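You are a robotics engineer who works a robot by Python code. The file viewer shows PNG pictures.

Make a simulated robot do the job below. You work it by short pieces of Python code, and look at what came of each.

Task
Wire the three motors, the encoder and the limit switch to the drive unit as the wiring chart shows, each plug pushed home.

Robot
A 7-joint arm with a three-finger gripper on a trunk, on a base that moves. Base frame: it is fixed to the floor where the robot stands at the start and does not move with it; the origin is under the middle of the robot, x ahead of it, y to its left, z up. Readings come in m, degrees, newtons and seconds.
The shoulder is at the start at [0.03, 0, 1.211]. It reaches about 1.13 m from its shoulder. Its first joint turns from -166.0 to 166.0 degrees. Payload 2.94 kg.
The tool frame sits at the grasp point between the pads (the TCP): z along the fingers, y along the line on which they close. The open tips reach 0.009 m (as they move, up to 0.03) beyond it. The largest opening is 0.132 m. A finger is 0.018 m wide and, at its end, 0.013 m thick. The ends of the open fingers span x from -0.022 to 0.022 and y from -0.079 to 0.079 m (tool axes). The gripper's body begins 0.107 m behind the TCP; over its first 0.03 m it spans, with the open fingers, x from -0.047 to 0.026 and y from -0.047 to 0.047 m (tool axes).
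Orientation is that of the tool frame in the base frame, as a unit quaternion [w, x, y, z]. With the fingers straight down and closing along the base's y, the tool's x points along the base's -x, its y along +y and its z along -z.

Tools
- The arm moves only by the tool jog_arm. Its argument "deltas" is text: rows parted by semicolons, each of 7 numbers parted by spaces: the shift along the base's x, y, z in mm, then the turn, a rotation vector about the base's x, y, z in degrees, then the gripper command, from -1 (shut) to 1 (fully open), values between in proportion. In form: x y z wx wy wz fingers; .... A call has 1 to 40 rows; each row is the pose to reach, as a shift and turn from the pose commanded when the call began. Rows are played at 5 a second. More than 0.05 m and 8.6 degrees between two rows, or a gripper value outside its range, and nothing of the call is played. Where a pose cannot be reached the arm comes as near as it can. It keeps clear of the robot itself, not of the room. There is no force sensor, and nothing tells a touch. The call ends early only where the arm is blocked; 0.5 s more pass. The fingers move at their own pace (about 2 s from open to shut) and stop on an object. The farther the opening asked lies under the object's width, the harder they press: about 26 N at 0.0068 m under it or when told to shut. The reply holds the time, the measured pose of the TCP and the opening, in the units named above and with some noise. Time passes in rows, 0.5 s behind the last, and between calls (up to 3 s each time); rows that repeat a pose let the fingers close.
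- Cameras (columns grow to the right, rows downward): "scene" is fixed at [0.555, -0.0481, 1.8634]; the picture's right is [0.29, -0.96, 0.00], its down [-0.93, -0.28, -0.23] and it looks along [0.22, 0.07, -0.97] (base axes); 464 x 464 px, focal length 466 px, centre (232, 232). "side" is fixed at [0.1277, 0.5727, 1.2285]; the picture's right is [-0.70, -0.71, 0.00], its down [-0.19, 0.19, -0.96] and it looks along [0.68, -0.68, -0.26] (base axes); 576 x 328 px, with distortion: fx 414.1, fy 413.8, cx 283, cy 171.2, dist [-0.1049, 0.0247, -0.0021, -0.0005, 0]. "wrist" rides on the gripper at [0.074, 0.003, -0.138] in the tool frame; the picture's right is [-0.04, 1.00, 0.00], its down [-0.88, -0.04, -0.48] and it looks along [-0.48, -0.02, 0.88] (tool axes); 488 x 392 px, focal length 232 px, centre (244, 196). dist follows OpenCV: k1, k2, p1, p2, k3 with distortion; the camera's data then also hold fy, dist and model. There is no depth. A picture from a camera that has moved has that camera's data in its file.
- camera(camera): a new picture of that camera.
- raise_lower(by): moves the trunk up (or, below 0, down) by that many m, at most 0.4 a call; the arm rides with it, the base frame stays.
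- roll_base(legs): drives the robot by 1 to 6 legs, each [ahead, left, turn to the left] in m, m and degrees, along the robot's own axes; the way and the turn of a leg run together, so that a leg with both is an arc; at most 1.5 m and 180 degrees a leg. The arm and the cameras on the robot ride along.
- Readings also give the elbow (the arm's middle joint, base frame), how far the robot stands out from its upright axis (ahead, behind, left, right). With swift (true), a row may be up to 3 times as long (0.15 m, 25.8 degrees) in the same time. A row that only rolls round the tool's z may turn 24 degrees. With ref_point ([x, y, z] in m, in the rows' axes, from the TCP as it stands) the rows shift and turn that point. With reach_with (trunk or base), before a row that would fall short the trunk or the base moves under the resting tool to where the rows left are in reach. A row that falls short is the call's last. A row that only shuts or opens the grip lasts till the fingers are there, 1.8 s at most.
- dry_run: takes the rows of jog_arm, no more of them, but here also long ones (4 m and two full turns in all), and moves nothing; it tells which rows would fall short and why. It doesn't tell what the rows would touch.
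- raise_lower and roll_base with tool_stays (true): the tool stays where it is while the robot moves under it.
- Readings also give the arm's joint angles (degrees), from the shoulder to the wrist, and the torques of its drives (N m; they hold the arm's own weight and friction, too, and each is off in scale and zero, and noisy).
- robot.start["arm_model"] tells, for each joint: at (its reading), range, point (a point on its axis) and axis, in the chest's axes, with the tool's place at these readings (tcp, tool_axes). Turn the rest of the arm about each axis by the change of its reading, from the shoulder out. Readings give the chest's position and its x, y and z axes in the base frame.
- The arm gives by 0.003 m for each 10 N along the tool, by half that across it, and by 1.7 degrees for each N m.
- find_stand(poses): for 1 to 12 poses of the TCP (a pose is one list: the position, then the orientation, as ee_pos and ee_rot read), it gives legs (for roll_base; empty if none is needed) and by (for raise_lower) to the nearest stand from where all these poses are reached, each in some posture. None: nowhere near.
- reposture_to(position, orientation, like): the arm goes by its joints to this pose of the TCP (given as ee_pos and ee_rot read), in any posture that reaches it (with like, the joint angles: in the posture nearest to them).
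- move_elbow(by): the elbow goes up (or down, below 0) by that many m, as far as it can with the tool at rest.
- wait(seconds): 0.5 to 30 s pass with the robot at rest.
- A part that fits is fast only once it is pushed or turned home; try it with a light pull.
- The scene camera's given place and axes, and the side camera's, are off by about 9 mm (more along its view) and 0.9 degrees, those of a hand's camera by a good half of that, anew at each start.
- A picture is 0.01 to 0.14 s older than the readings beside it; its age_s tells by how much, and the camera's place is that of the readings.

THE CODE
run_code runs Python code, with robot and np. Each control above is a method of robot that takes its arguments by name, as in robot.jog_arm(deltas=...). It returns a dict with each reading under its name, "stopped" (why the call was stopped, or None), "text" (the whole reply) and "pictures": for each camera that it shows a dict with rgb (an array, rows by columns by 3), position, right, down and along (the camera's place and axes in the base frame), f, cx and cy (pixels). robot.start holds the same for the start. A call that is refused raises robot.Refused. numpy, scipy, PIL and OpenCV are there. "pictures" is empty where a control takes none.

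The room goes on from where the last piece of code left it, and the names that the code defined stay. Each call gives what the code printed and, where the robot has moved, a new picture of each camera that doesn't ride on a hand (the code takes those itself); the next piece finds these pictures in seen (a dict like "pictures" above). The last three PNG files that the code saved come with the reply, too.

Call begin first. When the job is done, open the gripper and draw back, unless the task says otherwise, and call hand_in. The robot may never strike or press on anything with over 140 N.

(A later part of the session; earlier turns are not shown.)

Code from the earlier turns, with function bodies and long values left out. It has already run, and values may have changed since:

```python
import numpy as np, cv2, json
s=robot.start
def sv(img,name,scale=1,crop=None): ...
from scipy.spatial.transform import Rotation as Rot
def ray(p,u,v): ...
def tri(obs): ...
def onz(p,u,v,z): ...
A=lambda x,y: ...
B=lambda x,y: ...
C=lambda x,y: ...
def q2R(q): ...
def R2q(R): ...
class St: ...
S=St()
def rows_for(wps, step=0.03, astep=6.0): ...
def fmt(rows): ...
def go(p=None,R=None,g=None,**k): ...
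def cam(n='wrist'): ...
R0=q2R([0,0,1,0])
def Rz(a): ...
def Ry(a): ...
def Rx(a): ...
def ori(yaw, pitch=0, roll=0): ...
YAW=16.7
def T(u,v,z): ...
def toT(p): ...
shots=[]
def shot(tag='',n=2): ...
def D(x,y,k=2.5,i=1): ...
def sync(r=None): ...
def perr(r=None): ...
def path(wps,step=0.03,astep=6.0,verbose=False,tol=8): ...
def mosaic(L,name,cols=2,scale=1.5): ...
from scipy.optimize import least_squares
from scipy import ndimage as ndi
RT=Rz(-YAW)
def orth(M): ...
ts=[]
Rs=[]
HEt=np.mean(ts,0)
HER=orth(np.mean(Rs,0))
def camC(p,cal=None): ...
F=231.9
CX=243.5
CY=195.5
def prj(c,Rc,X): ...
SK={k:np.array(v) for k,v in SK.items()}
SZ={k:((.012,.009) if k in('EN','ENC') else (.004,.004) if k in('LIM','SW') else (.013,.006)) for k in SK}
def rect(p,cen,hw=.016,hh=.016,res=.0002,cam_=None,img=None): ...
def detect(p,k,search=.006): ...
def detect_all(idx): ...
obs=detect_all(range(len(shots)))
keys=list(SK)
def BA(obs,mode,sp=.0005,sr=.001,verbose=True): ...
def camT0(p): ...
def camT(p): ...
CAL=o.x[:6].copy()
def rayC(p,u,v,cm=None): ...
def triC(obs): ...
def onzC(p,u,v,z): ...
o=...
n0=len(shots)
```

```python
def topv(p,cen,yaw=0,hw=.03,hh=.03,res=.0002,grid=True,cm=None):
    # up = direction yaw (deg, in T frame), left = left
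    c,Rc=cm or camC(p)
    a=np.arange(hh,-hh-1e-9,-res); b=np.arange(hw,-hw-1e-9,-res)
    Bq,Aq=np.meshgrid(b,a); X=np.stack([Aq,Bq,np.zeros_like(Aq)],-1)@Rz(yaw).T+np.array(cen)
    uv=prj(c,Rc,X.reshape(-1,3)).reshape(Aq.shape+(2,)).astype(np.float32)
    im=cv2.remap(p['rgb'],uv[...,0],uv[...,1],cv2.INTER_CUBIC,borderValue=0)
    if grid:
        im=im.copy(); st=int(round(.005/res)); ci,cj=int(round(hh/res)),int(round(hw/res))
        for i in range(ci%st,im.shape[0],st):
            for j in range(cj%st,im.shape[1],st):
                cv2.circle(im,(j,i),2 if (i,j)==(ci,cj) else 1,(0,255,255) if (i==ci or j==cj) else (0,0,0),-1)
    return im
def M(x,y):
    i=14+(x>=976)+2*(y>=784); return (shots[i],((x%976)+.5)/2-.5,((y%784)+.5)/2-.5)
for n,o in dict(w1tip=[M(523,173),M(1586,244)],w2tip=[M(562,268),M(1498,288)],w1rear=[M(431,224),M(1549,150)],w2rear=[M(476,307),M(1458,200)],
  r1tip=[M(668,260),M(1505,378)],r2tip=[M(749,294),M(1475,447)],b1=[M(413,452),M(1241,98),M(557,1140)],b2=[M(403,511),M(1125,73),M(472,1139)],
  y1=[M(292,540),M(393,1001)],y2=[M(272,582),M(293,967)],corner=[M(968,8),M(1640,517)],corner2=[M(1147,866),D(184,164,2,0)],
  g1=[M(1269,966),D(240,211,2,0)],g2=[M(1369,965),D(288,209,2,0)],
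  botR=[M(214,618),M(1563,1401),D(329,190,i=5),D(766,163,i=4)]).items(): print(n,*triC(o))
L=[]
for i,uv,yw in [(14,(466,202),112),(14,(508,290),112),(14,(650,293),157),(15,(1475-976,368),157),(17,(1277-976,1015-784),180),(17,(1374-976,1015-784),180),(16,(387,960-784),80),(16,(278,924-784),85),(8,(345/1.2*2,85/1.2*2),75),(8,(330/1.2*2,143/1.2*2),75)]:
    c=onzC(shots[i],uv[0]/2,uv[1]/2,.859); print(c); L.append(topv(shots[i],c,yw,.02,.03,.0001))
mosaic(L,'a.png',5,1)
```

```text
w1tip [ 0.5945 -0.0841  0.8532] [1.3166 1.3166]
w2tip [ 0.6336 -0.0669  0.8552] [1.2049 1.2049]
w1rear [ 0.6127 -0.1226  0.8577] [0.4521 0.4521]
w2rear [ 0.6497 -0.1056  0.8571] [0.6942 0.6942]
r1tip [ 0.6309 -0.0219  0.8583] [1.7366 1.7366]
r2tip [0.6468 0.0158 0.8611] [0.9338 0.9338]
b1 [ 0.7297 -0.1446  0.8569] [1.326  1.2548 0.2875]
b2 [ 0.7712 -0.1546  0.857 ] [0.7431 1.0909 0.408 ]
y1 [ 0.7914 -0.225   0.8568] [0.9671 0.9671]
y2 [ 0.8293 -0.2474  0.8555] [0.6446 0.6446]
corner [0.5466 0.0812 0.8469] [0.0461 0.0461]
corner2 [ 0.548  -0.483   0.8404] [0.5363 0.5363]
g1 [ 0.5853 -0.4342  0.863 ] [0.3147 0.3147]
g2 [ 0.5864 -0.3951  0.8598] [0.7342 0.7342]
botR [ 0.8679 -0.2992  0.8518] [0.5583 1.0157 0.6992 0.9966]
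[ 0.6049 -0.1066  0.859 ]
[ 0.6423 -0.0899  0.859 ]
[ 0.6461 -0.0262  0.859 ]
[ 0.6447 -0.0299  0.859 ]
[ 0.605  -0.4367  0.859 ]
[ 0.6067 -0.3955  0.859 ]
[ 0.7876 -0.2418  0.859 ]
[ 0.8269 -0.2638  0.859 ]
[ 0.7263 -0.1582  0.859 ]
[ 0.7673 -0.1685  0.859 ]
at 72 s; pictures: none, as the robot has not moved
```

View /workdir/runs/start0/a.png

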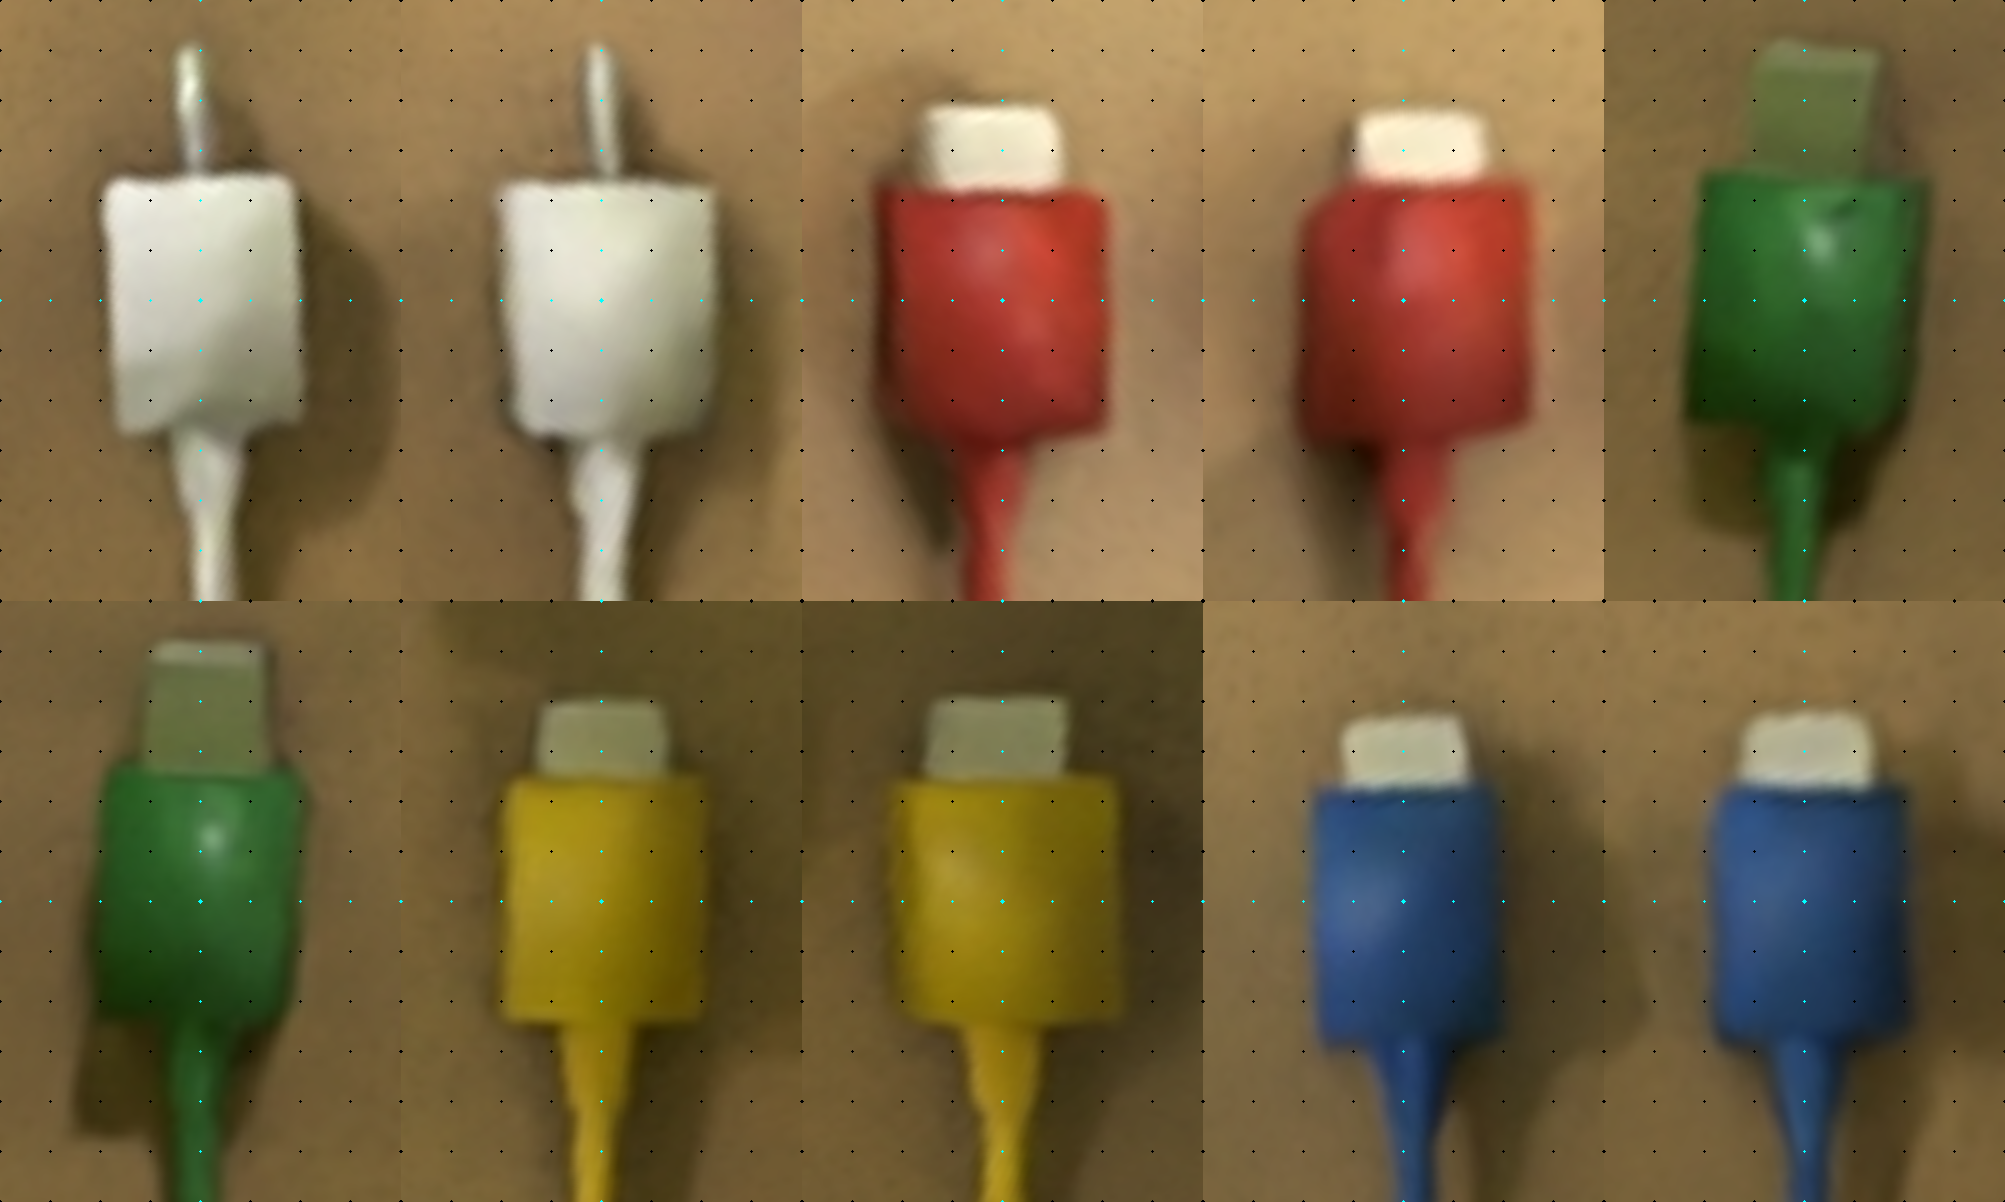

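```python
AM=s['arm_model']
def fk(q):
    Rm=np.eye(3); t=np.zeros(3); pts=[];axs=[]
    for qi,q0,pt,ax in zip(q,AM['at'],AM['point'],AM['axis']):
        pt=np.array(pt);ax=np.array(ax)/np.linalg.norm(ax)
        pts.append(Rm@pt+t); axs.append(Rm@ax)
        Ri=Rot.from_rotvec(ax*np.radians(qi-q0)).as_matrix()
        t=t+Rm@(pt-Ri@pt); Rm=Rm@Ri
    return Rm@np.array(AM['tcp'])+t,np.array(pts),np.array(axs)
def jacT(r,off=(0,0,-0.02)):
    tcp,pts,axs=fk(r['joint angles']); tcp=tcp+T(*off)
    return np.array([RT@np.cross(a,tcp-p_) for a,p_ in zip(axs,pts)])  # 7x3 : drive torque = J @ (force exerted by the tool)
def gw(wd): return wd/0.066-1
def tq(n=2):
    L=[robot.wait(seconds=0.5) for i in range(n)]; S.last=L[-1]
    return np.mean([r['joint torques'] for r in L],0), toT(np.mean([r['ee_pos'] for r in L],0))
go(T(0.60,-0.28,0.93),ori(YAW),gw(0.019))
go(T(0.60,-0.28,0.892),step=0.01)
go(T(0.60,-0.28,0.888),step=0.002)
t0,p0=tq(3); J=jacT(S.last); print(J.round(3)); print(t0,p0,S.last['gripper_width'])
for z in np.arange(0.887,0.870,-0.001):
    go(T(0.60,-0.28,z)); t,pp=tq(1)
    d=t-t0; fz=(J[1:4,2]@d[1:4])/(J[1:4,2]@J[1:4,2])
    print('%.4f'%z,pp,d.round(2),'Fz %.1f'%fz,S.last['gripper_width'])
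    if fz<-3.5: break
p=shot('touch',1); sv(p,'a.png',2); sv(cam('side'),'b.png',5,(290,150,400,240))
go(T(0.60,-0.28,0.90),step=0.01)
```

```text
[[-0.171 -0.378  0.   ]
 [-0.329  0.149 -0.416]
 [-0.514  0.232 -0.321]
 [-0.622  0.281 -0.127]
 [ 0.024  0.055 -0.   ]
 [-0.263  0.118 -0.   ]
 [-0.    -0.    -0.   ]]
[  0.2067 -25.9833 -16.0167  -3.38    -0.0267  -0.22    -0.2433] [ 0.6009 -0.2795  0.8874] 0.0189
0.8870 [ 0.6012 -0.2796  0.8866] [0.12 0.23 0.04 0.   0.01 0.02 0.04] Fz -0.4 0.0189
0.8860 [ 0.5998 -0.2797  0.8851] [-0.09  0.36  0.17 -0.14  0.02  0.01  0.  ] Fz -0.6 0.0189
0.8850 [ 0.6007 -0.2803  0.8837] [ 0.11 -0.25 -0.   -0.02  0.02  0.01 -0.01] Fz 0.4 0.0189
0.8840 [ 0.6007 -0.2807  0.8831] [ 0.04 -0.03 -0.08 -0.24  0.05  0.06 -0.02] Fz 0.2 0.0189
0.8830 [ 0.6005 -0.2815  0.8831] [ 0.15  0.04  0.11  0.05 -0.    0.    0.07] Fz -0.2 0.0189
0.8820 [ 0.6005 -0.2813  0.8816] [-0.07 -0.25  0.04  0.3  -0.03  0.01  0.02] Fz 0.2 0.0189
0.8810 [ 0.6008 -0.2814  0.8798] [-0.11  0.03  0.18  0.15  0.04  0.03  0.02] Fz -0.3 0.0189
0.8800 [ 0.6009 -0.2814  0.8798] [-0.08 -0.26  0.23  0.35 -0.    0.    0.02] Fz -0.0 0.0189
0.8790 [ 0.6011 -0.2812  0.8793] [-0.31  0.56  0.69  0.   -0.   -0.07 -0.03] Fz -1.6 0.0189
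0.8780 [ 0.6011 -0.2812  0.8793] [-0.14  1.68  1.    0.23  0.04 -0.11  0.02] Fz -3.6 0.0189
at 88 s; pictures: scene, side, a.png, b.png
```

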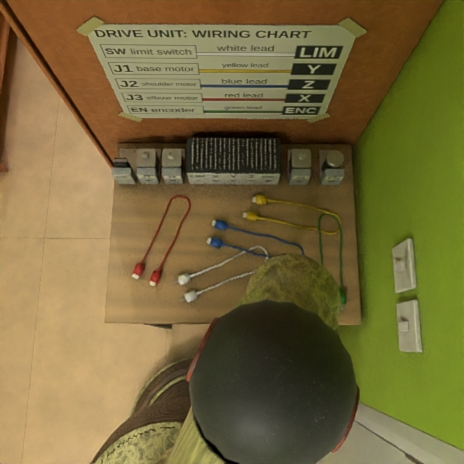

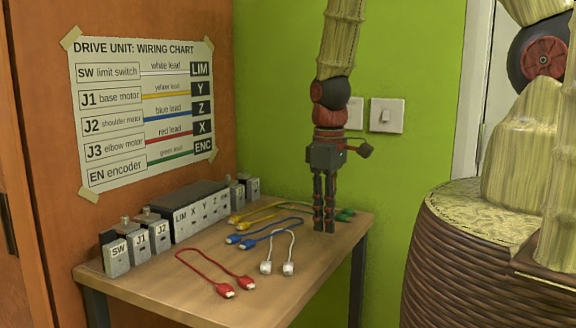

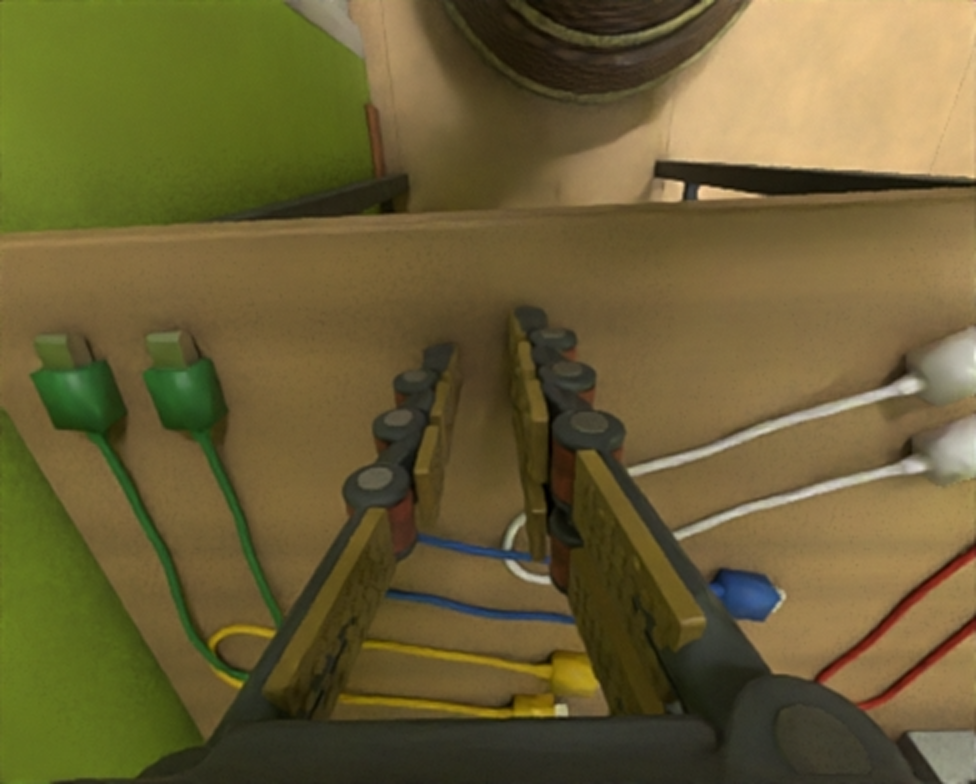

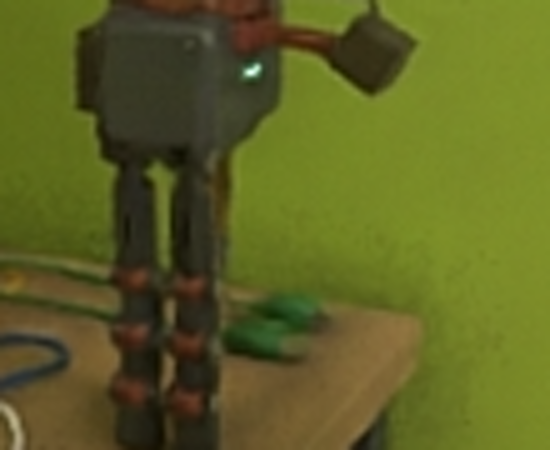

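```python
ZT=0.8495
from scipy.spatial import ConvexHull
def boxpts(x0,x1,W,H,c=0):
    P=[]
    for x in(x0,x1):
        for sy in(-1,1):
            for sz in(-1,1):
                P+=[(x,sy*(W/2-c),sz*H/2),(x,sy*W/2,sz*(H/2-c))] if c else [(x,sy*W/2,sz*H/2)]
    return np.array(P)
def cylpts(x0,x1,r0,r1,n=12):
    a=np.arange(n)*2*np.pi/n
    return np.vstack([np.stack([np.full(n,x),r*np.cos(a),r*np.sin(a)],1) for x,r in((x0,r0),(x1,r1))])
DIM=dict(m=np.array([24,19,14,8,12.5,5.5,1.5]),g=np.array([24,19,15,13,11.7,8,1.5]),w=np.array([24,18,14,14,3.5,3.5,1.5]))
def parts(kind,dim=None):
    L,W,H,l,w_,h,c=(DIM[kind] if dim is None else dim)/1000
    tip=np.vstack([cylpts(0,l-.001,w_/2,w_/2),cylpts(l,l,w_/4,w_/4)[:12]]) if kind=='w' else boxpts(0,l,w_,h)
    return dict(body=boxpts(-L,0,W,H,c),tip=tip,boot=cylpts(-L,-L-.02,.0042,.002))
def poseM(x): return np.array(x[:3]), Rot.from_euler('ZYX',x[3:6],degrees=True).as_matrix()
def inside(poly,pt,m=0): return cv2.pointPolygonTest(poly.astype(np.float32),(float(pt[0]),float(pt[1])),True)>-m
def edges(img,cm,t,Rp,kind,dim=None,rng=3.0,use=('body','tip'),mask=None):
    P=parts(kind,dim); uv={k:prj(*cm,v@Rp.T+t) for k,v in P.items()}
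    hull={k:ConvexHull(uv[k]).vertices for k in P}; poly={k:uv[k][hull[k]] for k in P}
    front=(Rp.T@(cm[0]-t))[0]>0
    out=[]; imf=img.astype(np.float32); ss=np.arange(-rng-1,rng+1.01,0.25)
    for k in use:
        h=hull[k]; cen=poly[k].mean(0)
        for a,b in zip(h,np.roll(h,-1)):
            A_,B_=uv[k][a],uv[k][b]; ln=np.linalg.norm(B_-A_)
            if ln<3.5: continue
            nn=np.array([(B_-A_)[1],-(B_-A_)[0]])/ln
            if nn@(A_-cen)<0: nn=-nn
            for f in np.linspace(1.7/ln,1-1.7/ln,max(1,int(ln/1.5))):
                q=A_+(B_-A_)*f
                if not(5<q[0]<482 and 5<q[1]<386): continue
                if mask is not None and mask[int(round(q[1])),int(round(q[0]))]: continue
                if k=='body' and (inside(poly['boot'],q,2) or ((front or kind=='w') and inside(poly['tip'],q,1.5))): continue
                if k=='tip' and inside(poly['body'],q,1.5): continue
                xy=(q+ss[:,None]*nn).astype(np.float32)
                pr=cv2.remap(imf,xy[None,:,0],xy[None,:,1],cv2.INTER_CUBIC)[0]
                g=np.linalg.norm(pr[4:]-pr[:-4],axis=1); sg=ss[2:-2]
                gg=g*np.exp(-0.5*(sg/(rng*0.8))**2); i=gg.argmax()
                while 0<i<len(g)-1 and max(g[i-1],g[i+1])>g[i]: i+=1 if g[i+1]>g[i-1] else -1
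                if i<2 or i>len(g)-3 or g[i]<10: continue
                w5=np.clip(g[max(0,i-4):i+5]-0.6*g[i],0,None); d=(sg[max(0,i-4):i+5]*w5).sum()/w5.sum()
                out.append((k,a,b,f,q+d*nn,nn,min(1,g[i]/25)))
    return out
def eres(E,cm,t,Rp,kind,dim=None):
    P=parts(kind,dim); uv={k:prj(*cm,v@Rp.T+t) for k,v in P.items()}
    return np.array([wt*((uv[k][a]*(1-f)+uv[k][b]*f-q)@nn) for k,a,b,f,q,nn,wt in E])
def overlay(img,cm,t,Rp,kind,dim=None,half=32,k=8,E=None,extra=None):
    c=prj(*cm,t+Rp@np.array([-.006,0,0]))[0].round().astype(int); x0,y0=c-half
    pad=cv2.copyMakeBorder(img,200,200,200,200,cv2.BORDER_CONSTANT)
    im=cv2.resize(pad[y0+200:y0+200+2*half,x0+200:x0+200+2*half],None,fx=k,fy=k,interpolation=cv2.INTER_CUBIC)
    f=lambda uv:((np.array(uv)-[x0,y0]+.5)*k-.5).round().astype(np.int32)
    for n,v in parts(kind,dim).items():
        if n=='boot': continue
        uv=prj(*cm,v@Rp.T+t); cv2.polylines(im,[f(uv[ConvexHull(uv).vertices])],True,(0,255,255) if n=='tip' else (255,0,255),1)
    for e in (E or []): cv2.circle(im,tuple(int(a) for a in f(e[4])),2,(255,255,255),-1)
    for pl in (extra or []): cv2.polylines(im,[f(prj(*cm,pl))],True,(255,60,0),1)
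    return im
def fit_table(plugs,views,kind,fitdim=True,name='a.png',it=(3,2,1.5,1.5)):
    # plugs: dict name->[u,v,z,yaw]; views: dict name->list of shot idx
    names=list(plugs); X={n:np.array(plugs[n],float) for n in names}; dim=DIM[kind].copy()
    pairs=[(n,i) for n in names for i in views[n]]; idx=sorted({i for n,i in pairs}); dc=np.zeros((len(idx),3))
    CM={i:camC(shots[i]) for i in idx}
    def cmi(i,dc): return (CM[i][0]+dc[idx.index(i)],CM[i][1])
    for rng in it:
        Es={(n,i):edges(shots[i]['rgb'],cmi(i,dc),X[n][:3],Rz(X[n][3]),kind,dim,rng) for n,i in pairs}
        def un(x):
            return {n:x[4*j:4*j+4]*[1e-3,1e-3,1e-3,1] for j,n in enumerate(names)},x[4*len(names):4*len(names)+7],x[4*len(names)+7:].reshape(-1,3)*1e-3
        def f(x):
            Xx,dm,d=un(x)
            return np.concatenate([eres(Es[n,i],cmi(i,d),Xx[n][:3],Rz(Xx[n][3]),kind,dm)/0.5 for n,i in pairs]+[d.ravel()/.0002,(dm-DIM[kind])/(np.array([2,2,2,2,2,2,.5]) if fitdim else .01)])
        x0=np.concatenate([X[n]*[1e3,1e3,1e3,1] for n in names]+[dim,dc.ravel()*1e3])
        o=least_squares(f,x0,loss='soft_l1'); X,dim,dc=un(o.x)
    mosaic([overlay(shots[i]['rgb'],cmi(i,dc),X[n][:3],Rz(X[n][3]),kind,dim,26,6,Es[n,i]) for n,i in pairs],name,6,1)
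    return X,dim
def fr(u,v,yaw): return [u+.012*np.cos(np.radians(yaw)),v+.012*np.sin(np.radians(yaw)),.8565,yaw]
X,dim=fit_table(dict(B1=fr(.7263,-.159,76),B2=fr(.7673,-.1695,76),Y1=fr(.7876,-.2418,80),Y2=fr(.8269,-.2638,85)),
  dict(B1=[1,2,8,10,12,14,16],B2=[1,2,8,10,12,14,16],Y1=[1,3,8,9,14,16],Y2=[1,3,4,5,8,9,13,16]),'m')
print(X,dim)
```

```text
{'B1': array([ 0.7289, -0.1482,  0.8571, 76.4417]), 'B2': array([ 0.7701, -0.1583,  0.8569, 75.8436]), 'Y1': array([ 0.7908, -0.2287,  0.8557, 80.166 ]), 'Y2': array([ 0.829 , -0.2502,  0.856 , 87.0875])} [23.8934 17.8044 14.814   7.9213 12.1746  4.7403  0.5182]
at 88 s; pictures: a.png
```

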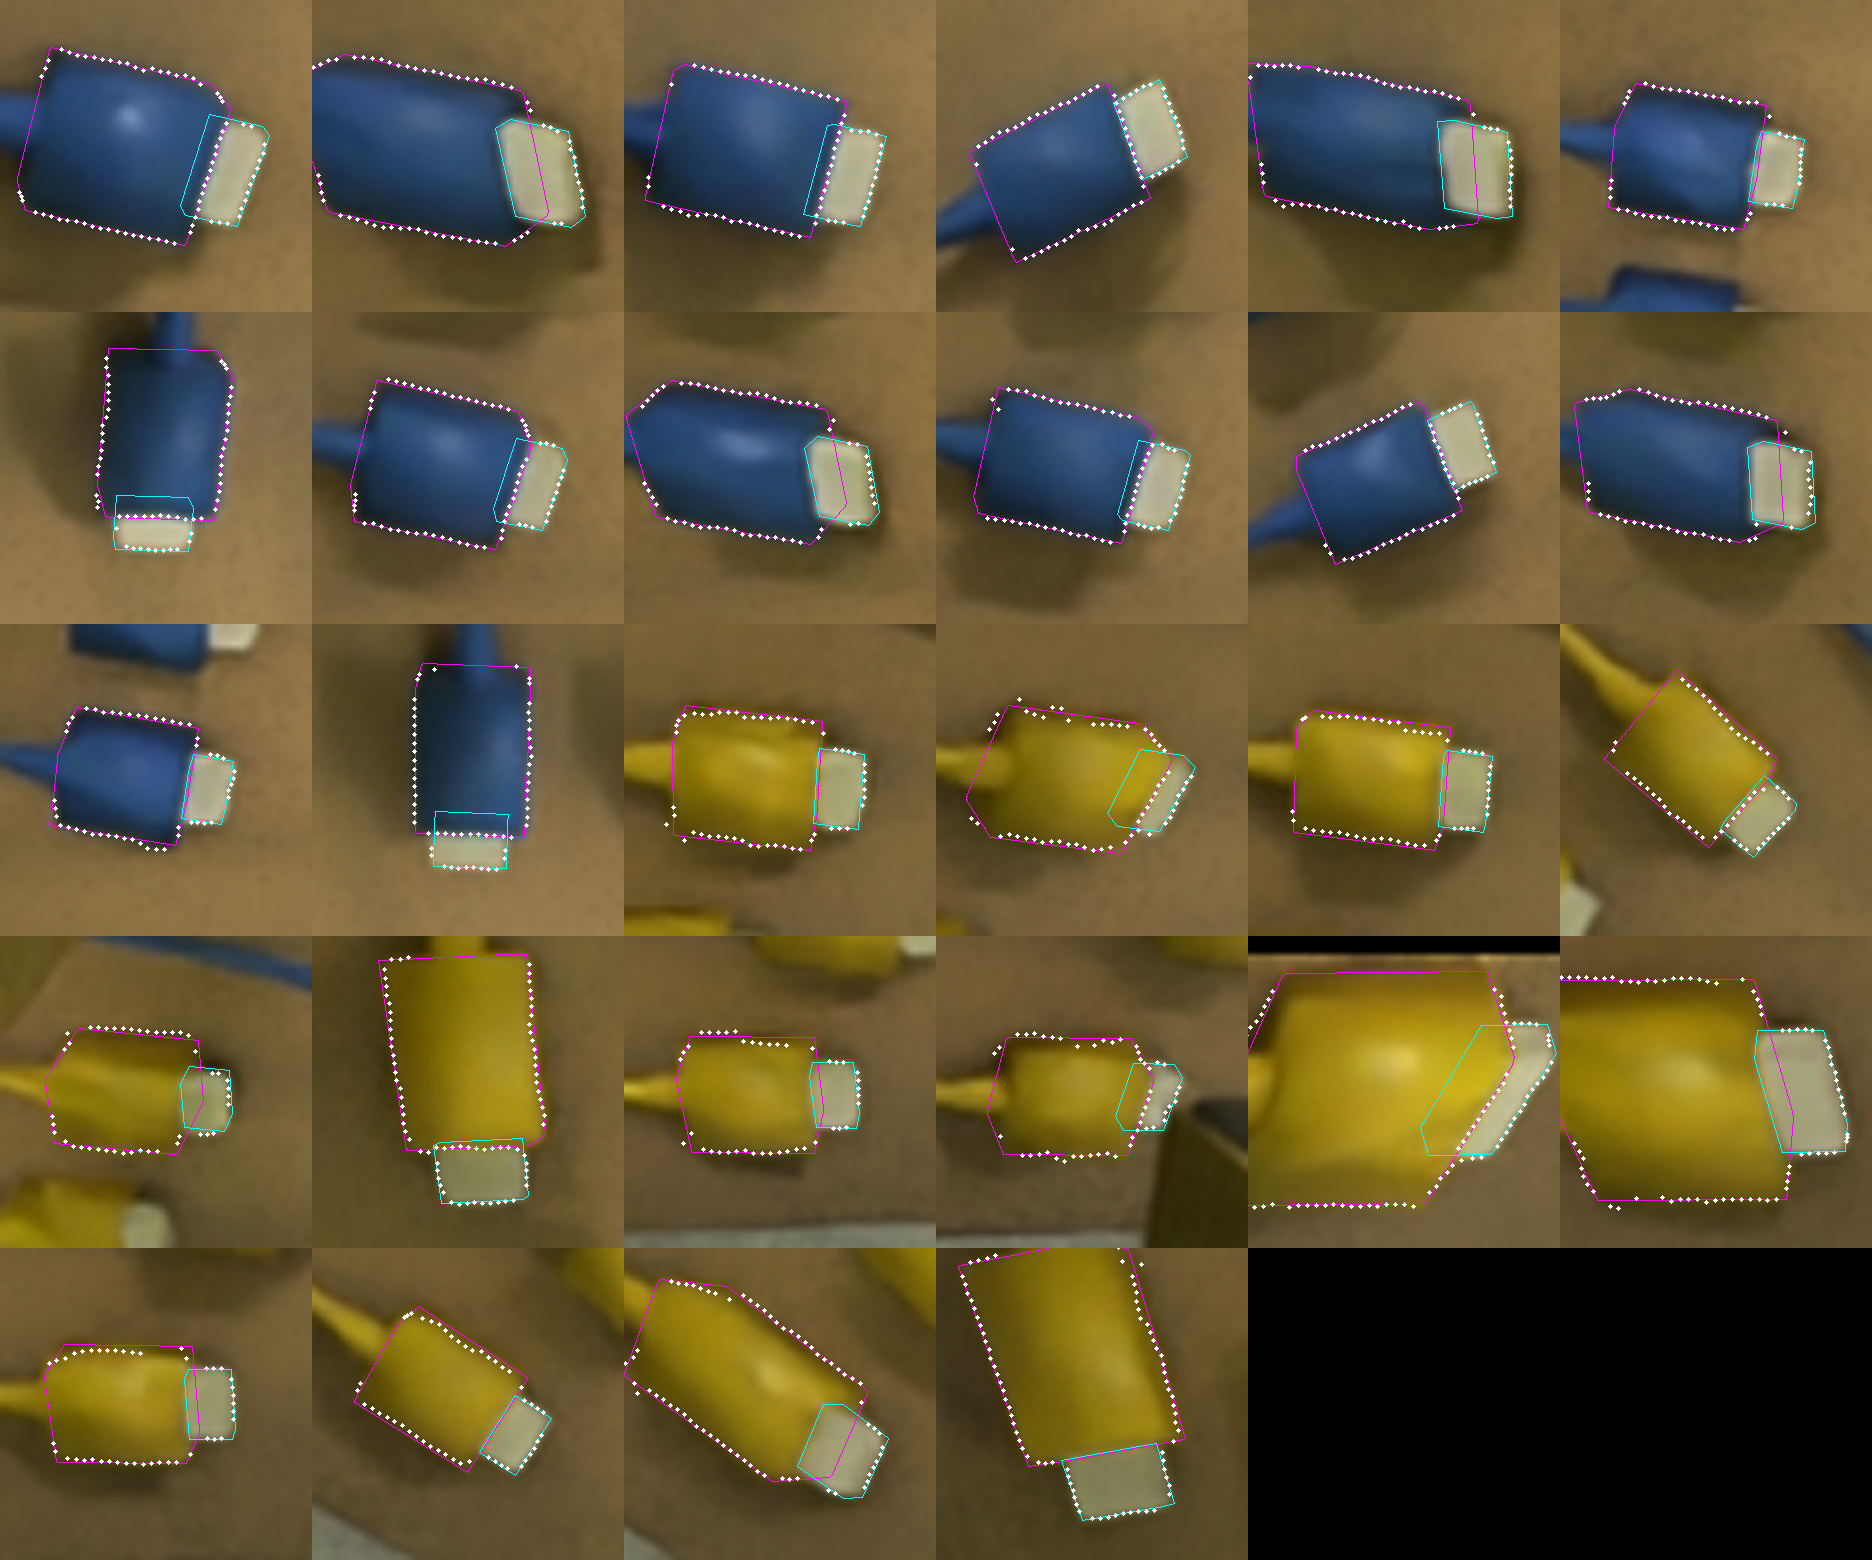

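```python
DIM['m']=np.array([24,18,15,8,12.3,4.8,0.5]); PL=dict(X)
n0=len(shots)
go(T(0.60,-0.28,0.93),g=1.0)
for (u,v,z,yw) in [(0.62,-0.36,0.93,-50),(0.62,-0.16,0.915,40),(0.62,-0.08,0.92,112),(0.63,-0.02,0.92,150)]:
    go(T(u,v,z),ori(YAW+yw,0)); p=shot('p'); print(len(shots)-1,*perr(),p['r']['joint angles'])
mosaic(shots[n0:],'a.png',2,1.6)
DIM['w']=np.array([24,18,15,14,3.5,3.5,.5]);DIM['g']=np.array([24,18,15,13,11.7,8,.5])
X,dim=fit_table(dict(W1=fr(.6049,-.1066,114),W2=fr(.6423,-.0899,114)),dict(W1=[9,14,15,n0+1,n0+2,n0+3],W2=[9,14,15,n0+1,n0+2,n0+3]),'w',name='b.png'); print(X,dim); PL.update(X)
X,dim=fit_table(dict(G1=fr(.605,-.4367,177),G2=fr(.6067,-.3955,177)),dict(G1=[17,18,n0],G2=[17,18,n0]),'g',name='c.png'); print(X,dim); PL.update(X)
```

```text
19 [ 1.0115 -1.5014 -1.3   ] [0.4109 0.4158 0.1651] [15.6, 24.9, 19.2, 114.0, 0.7, 22.0, 16.9]
20 [1.0812 0.916  1.4   ] [ 0.1551  0.383  -0.2382] [-9.2, 19.6, 24.3, 121.6, 0.3, 14.6, -47.6]
21 [ 1.0726 -1.5096 -0.5   ] [-0.254   0.2316 -0.139 ] [-20.7, 18.4, 25.0, 121.8, -0.6, 14.8, -107.4]
22 [ 1.0157  0.8639 -0.7   ] [-0.3157  0.1363  0.0879] [-29.0, 19.6, 24.6, 119.4, -1.1, 16.4, -136.8]
{'W1': array([  0.6   ,  -0.0968,   0.8578, 114.8844]), 'W2': array([  0.6384,  -0.0803,   0.8577, 113.1113])} [23.8521 18.1388 12.9719 14.0026  2.1467  3.5     0.8523]
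{'G1': array([  0.5921,  -0.4365,   0.8561, 175.6596]), 'G2': array([  0.5931,  -0.3958,   0.856 , 177.8606])} [24.7249 18.692  12.2893 12.2917 10.5509  8.7278 -0.351 ]
at 106 s; pictures: scene, side, a.png, b.png, c.png
```

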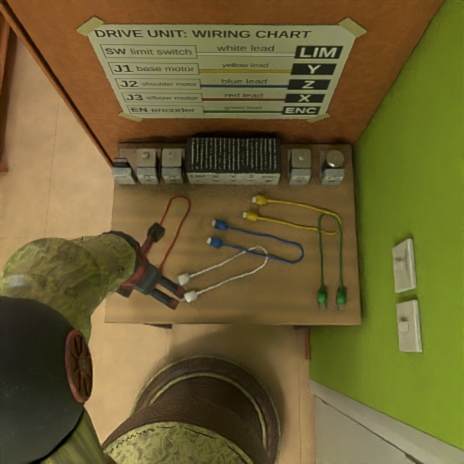

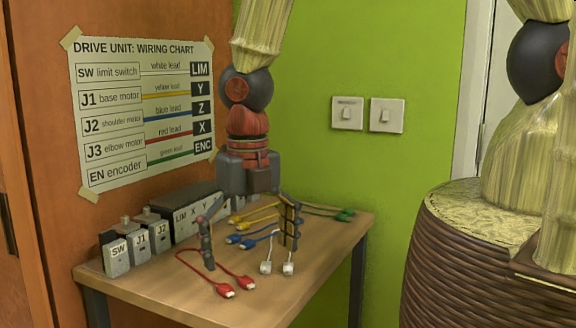

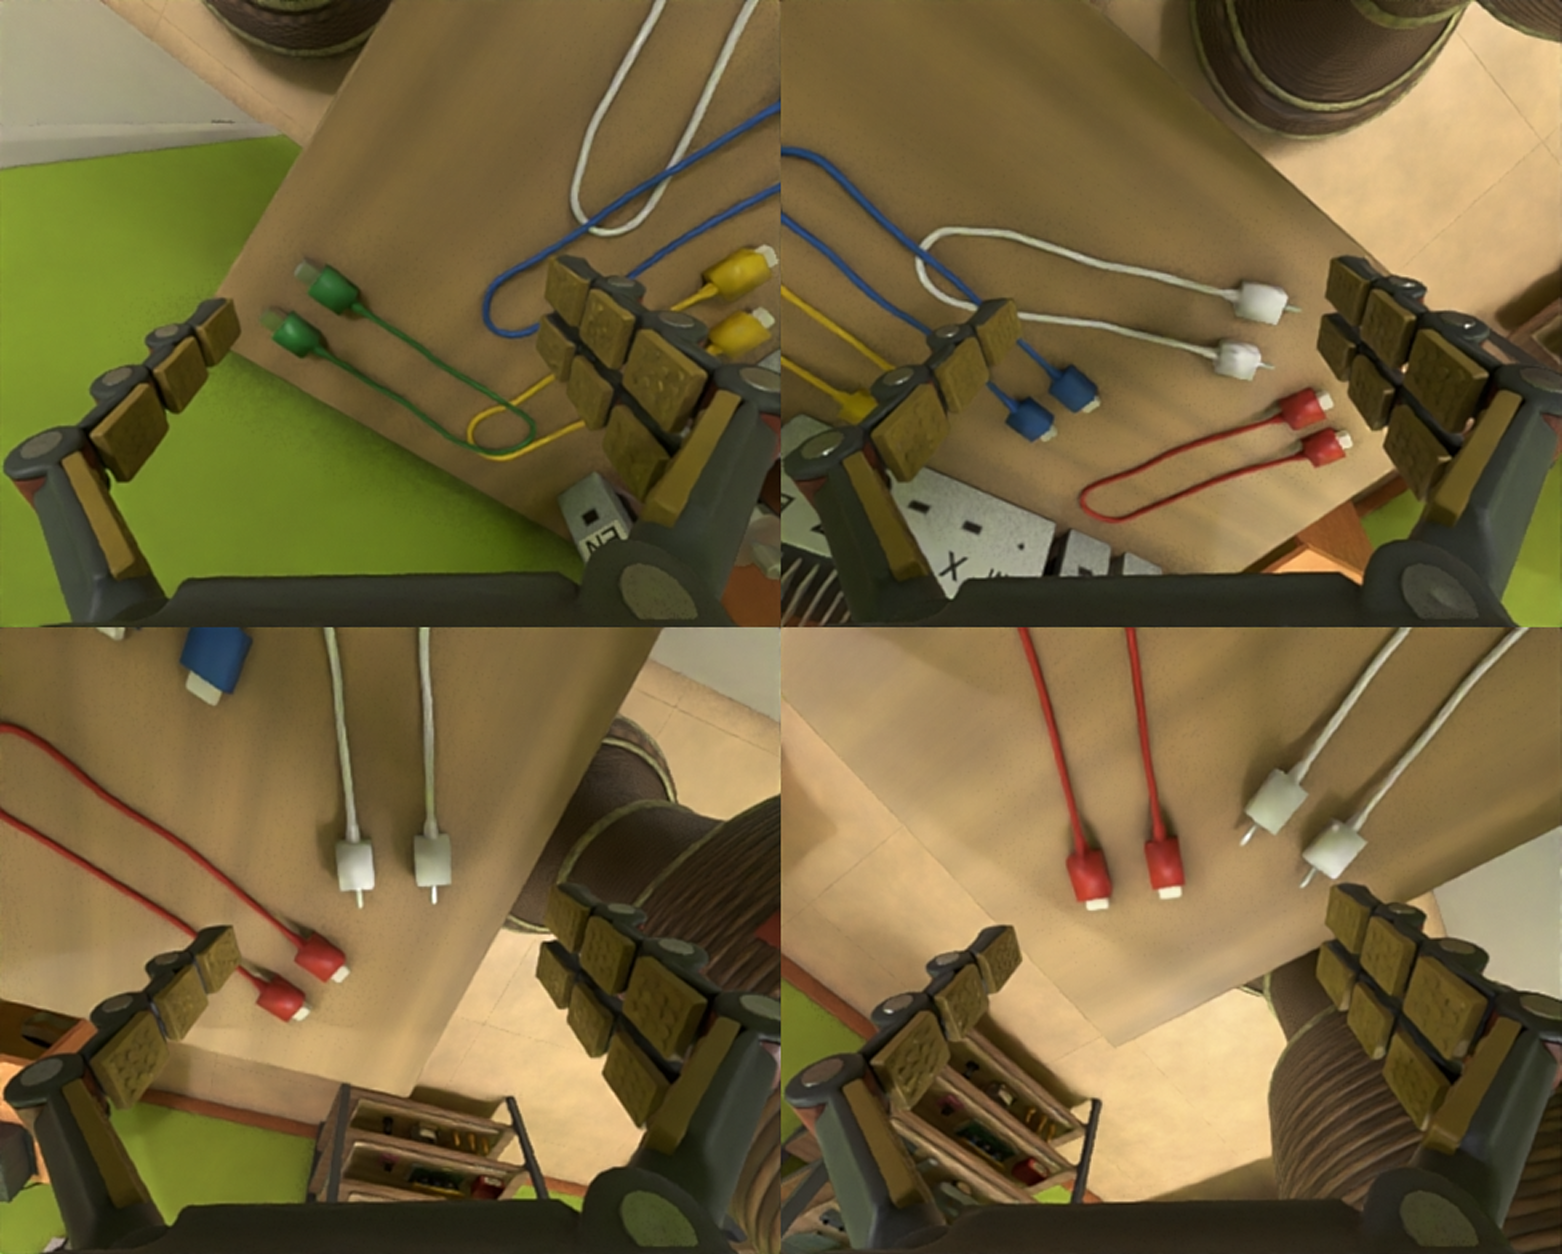

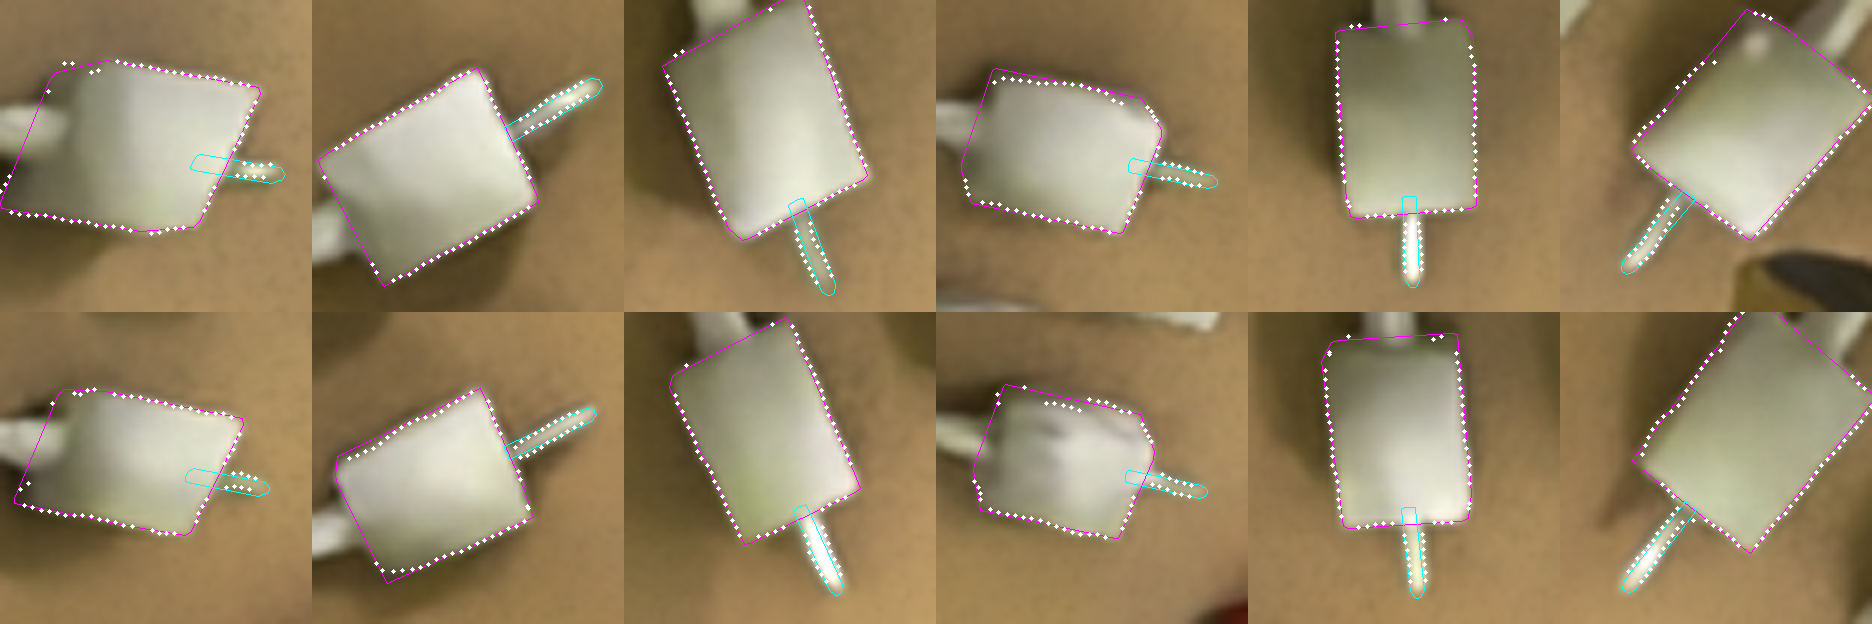

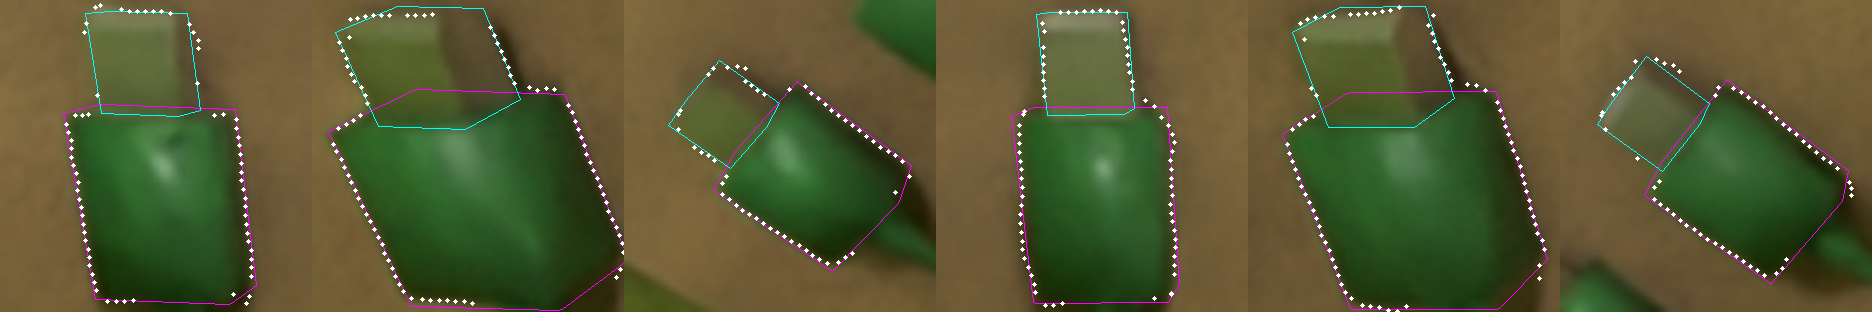

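```python
DIM['m']=np.array([24,18,14.5,7.9,12.3,4.8,0.5]);DIM['w']=np.array([24,18,13.5,14,2.6,2.6,.6]);DIM['g']=np.array([24,18,14.5,12.8,11.2,8,.5])
ZA=0.8570
CH=(R0@(HEt+HER@CAL[:3]),R0@HER@Rot.from_rotvec(CAL[3:]).as_matrix()); print(CH)
def hand(p,cm=None):
    c,Rc=cm or camC(p); Rh=Rc@CH[1].T; return c-Rh@CH[0],Rh
def ypr(Rm): return Rot.from_matrix(Rm).as_euler('ZYX',degrees=True)
def fit1(img,cm,x0,sig,kind,it=(4,2.5,1.5,1.5),mask=None,use=('body','tip'),prior=None):
    x0=np.array(x0,float); sc_=np.array([1e3,1e3,1e3,1,1,1]); x=x0.copy(); pr=x0 if prior is None else np.array(prior,float)
    for rng in it:
        E=edges(img,cm,*poseM(x),kind,None,rng,use,mask)
        f=lambda y:np.concatenate([eres(E,cm,*poseM(y/sc_),kind)/0.6,(y-pr*sc_)/np.array(sig)])
        o=least_squares(f,x*sc_,loss='soft_l1'); x=o.x/sc_
    return x,E
def locate(p,pl,kind,k=8):
    cm=camC(p)
    x,E=fit1(p['rgb'],cm,[pl[0],pl[1],ZA,pl[3],0,0],[5,5,.05,8,.05,.05],kind)
    return x,overlay(p['rgb'],cm,*poseM(x),kind,E=E,k=k)
def goT(u,v,z,yaw,g=None,pitch=0,roll=0,**k): return go(T(u,v,z),ori(YAW+yaw,pitch,roll),g,**k)
FWD=0.023
def gpos(x,z,fwd=None):
    fwd=FWD if fwd is None else fwd
    return (x[0]-fwd*np.cos(np.radians(x[3])),x[1]-fwd*np.sin(np.radians(x[3])),z,x[3])
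def inhand(p,x):
    th,Rh=hand(p); t,Rp=poseM(x); return np.concatenate([Rh.T@(t-th),ypr(Rh.T@Rp)])
def f6(x): return np.round(np.array(x)*[1e3,1e3,1e3,1,1,1][:len(x)],2)
def cur():
    y=ypr(RT@S.R@R0.T); return np.array(list(toT(S.p))+[y[0]])
x=PL['W2']
goT(*gpos(x,0.92),gw(0.030)); goT(*gpos(x,0.903),step=.01)
p=shot('hover'); x,im=locate(p,x,'w'); print(f6(x),f6(inhand(p,x)),p['r']['gripper_width']); sv(p,'a.png',2); sv(im,'b.png')
```

```text
(array([-0.0749,  0.0052,  0.1345]), array([[ 0.0431,  0.8831,  0.4671],
       [ 0.999 , -0.0348, -0.0264],
       [-0.007 ,  0.4678, -0.8838]]))
[638.43 -81.16 857.   113.59  -0.     0.  ] [ 23.23  -0.84 -46.56   0.58  -0.2   -0.03] 0.0304
at 110 s; pictures: scene, side, a.png, b.png
```

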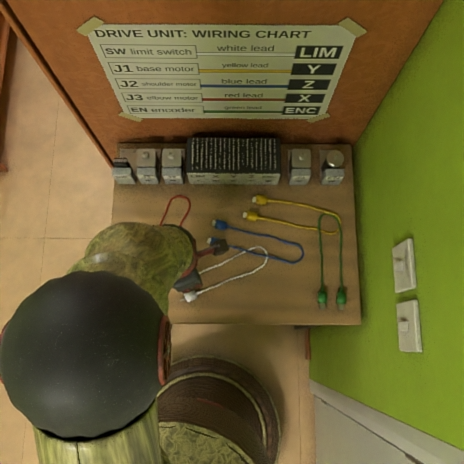

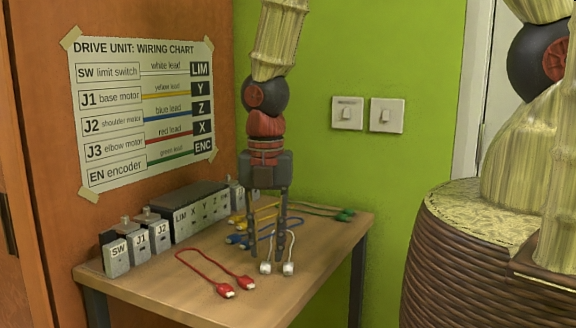

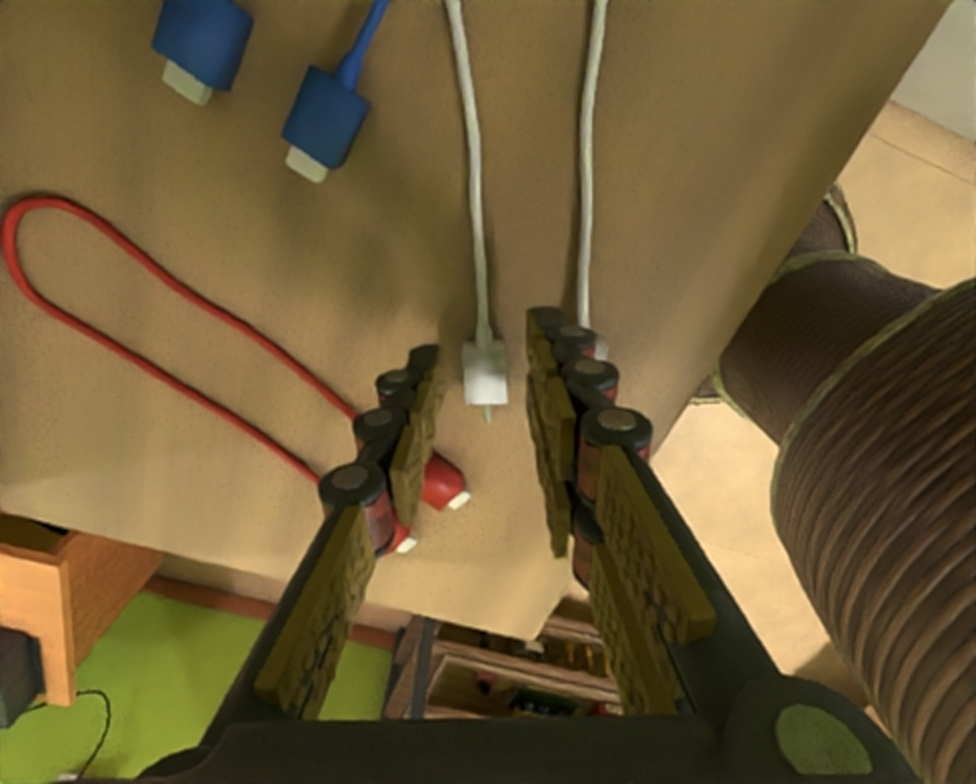

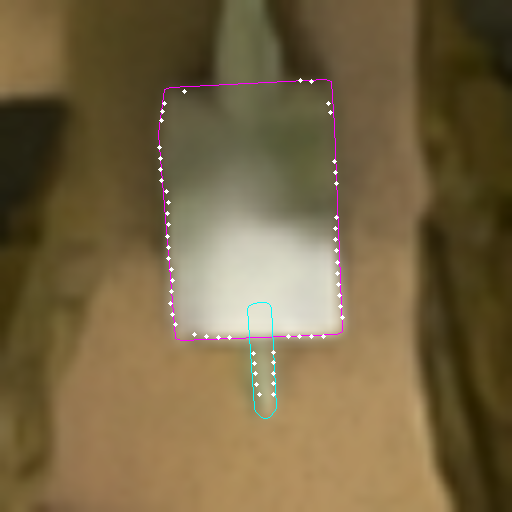

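```python
def nudge(dx=0,dy=0,dz=0,dyaw=0,g=None,**k):
    c=cur(); d=Rz(c[3])@np.array([dx,dy,dz])/1000
    return go(T(*(c[:3]+d)),Rz(dyaw)@S.R,g,**k)
ZG=0.8812
goT(*gpos(x,0.886),step=.006); goT(*gpos(x,ZG),step=.002)
p=shot('down'); x,im1=locate(p,x,'w'); h=inhand(p,x); print(f6(x),f6(h),perr())
if abs(h[0]-FWD)>.0006 or abs(h[1])>.0008:
    nudge((h[0]-FWD)*1e3,h[1]*1e3); p=shot('down'); x,im1=locate(p,x,'w'); h=inhand(p,x); print(f6(x),f6(h),perr())
go(g=gw(0.021)); r=go(g=gw(0.008)); r=robot.wait(seconds=0.5); print(r['gripper_width'])
p=shot('closed'); h2,E=fit1(p['rgb'],CH,h,[3,3,.1,5,.1,.1],'w'); print(f6(h2),perr(),p['r']['gripper_width'],p['r']['joint torques'])
im2=overlay(p['rgb'],CH,*poseM(h2),'w',E=E)
sv(p,'a.png',2); mosaic([im1,im2],'b.png',2,1)
```

```text
[638.43 -80.55 857.   113.12  -0.     0.  ] [ 23.23  -0.49 -23.42  -0.36  -0.2   -0.15] (array([ 0.9038,  0.5808, -0.6   ]), array([-0.3235, -0.0195, -0.0908]))
0.018
[ 23.45  -0.15 -23.41   0.29  -0.2   -0.14] (array([ 1.9095, -0.2429,  0.2   ]), array([-0.419 ,  0.2183, -0.0908])) 0.018 [0.12, -26.56, -16.46, -3.86, 0.0, -0.23, -0.19]
at 116 s; pictures: scene, side, a.png, b.png
```

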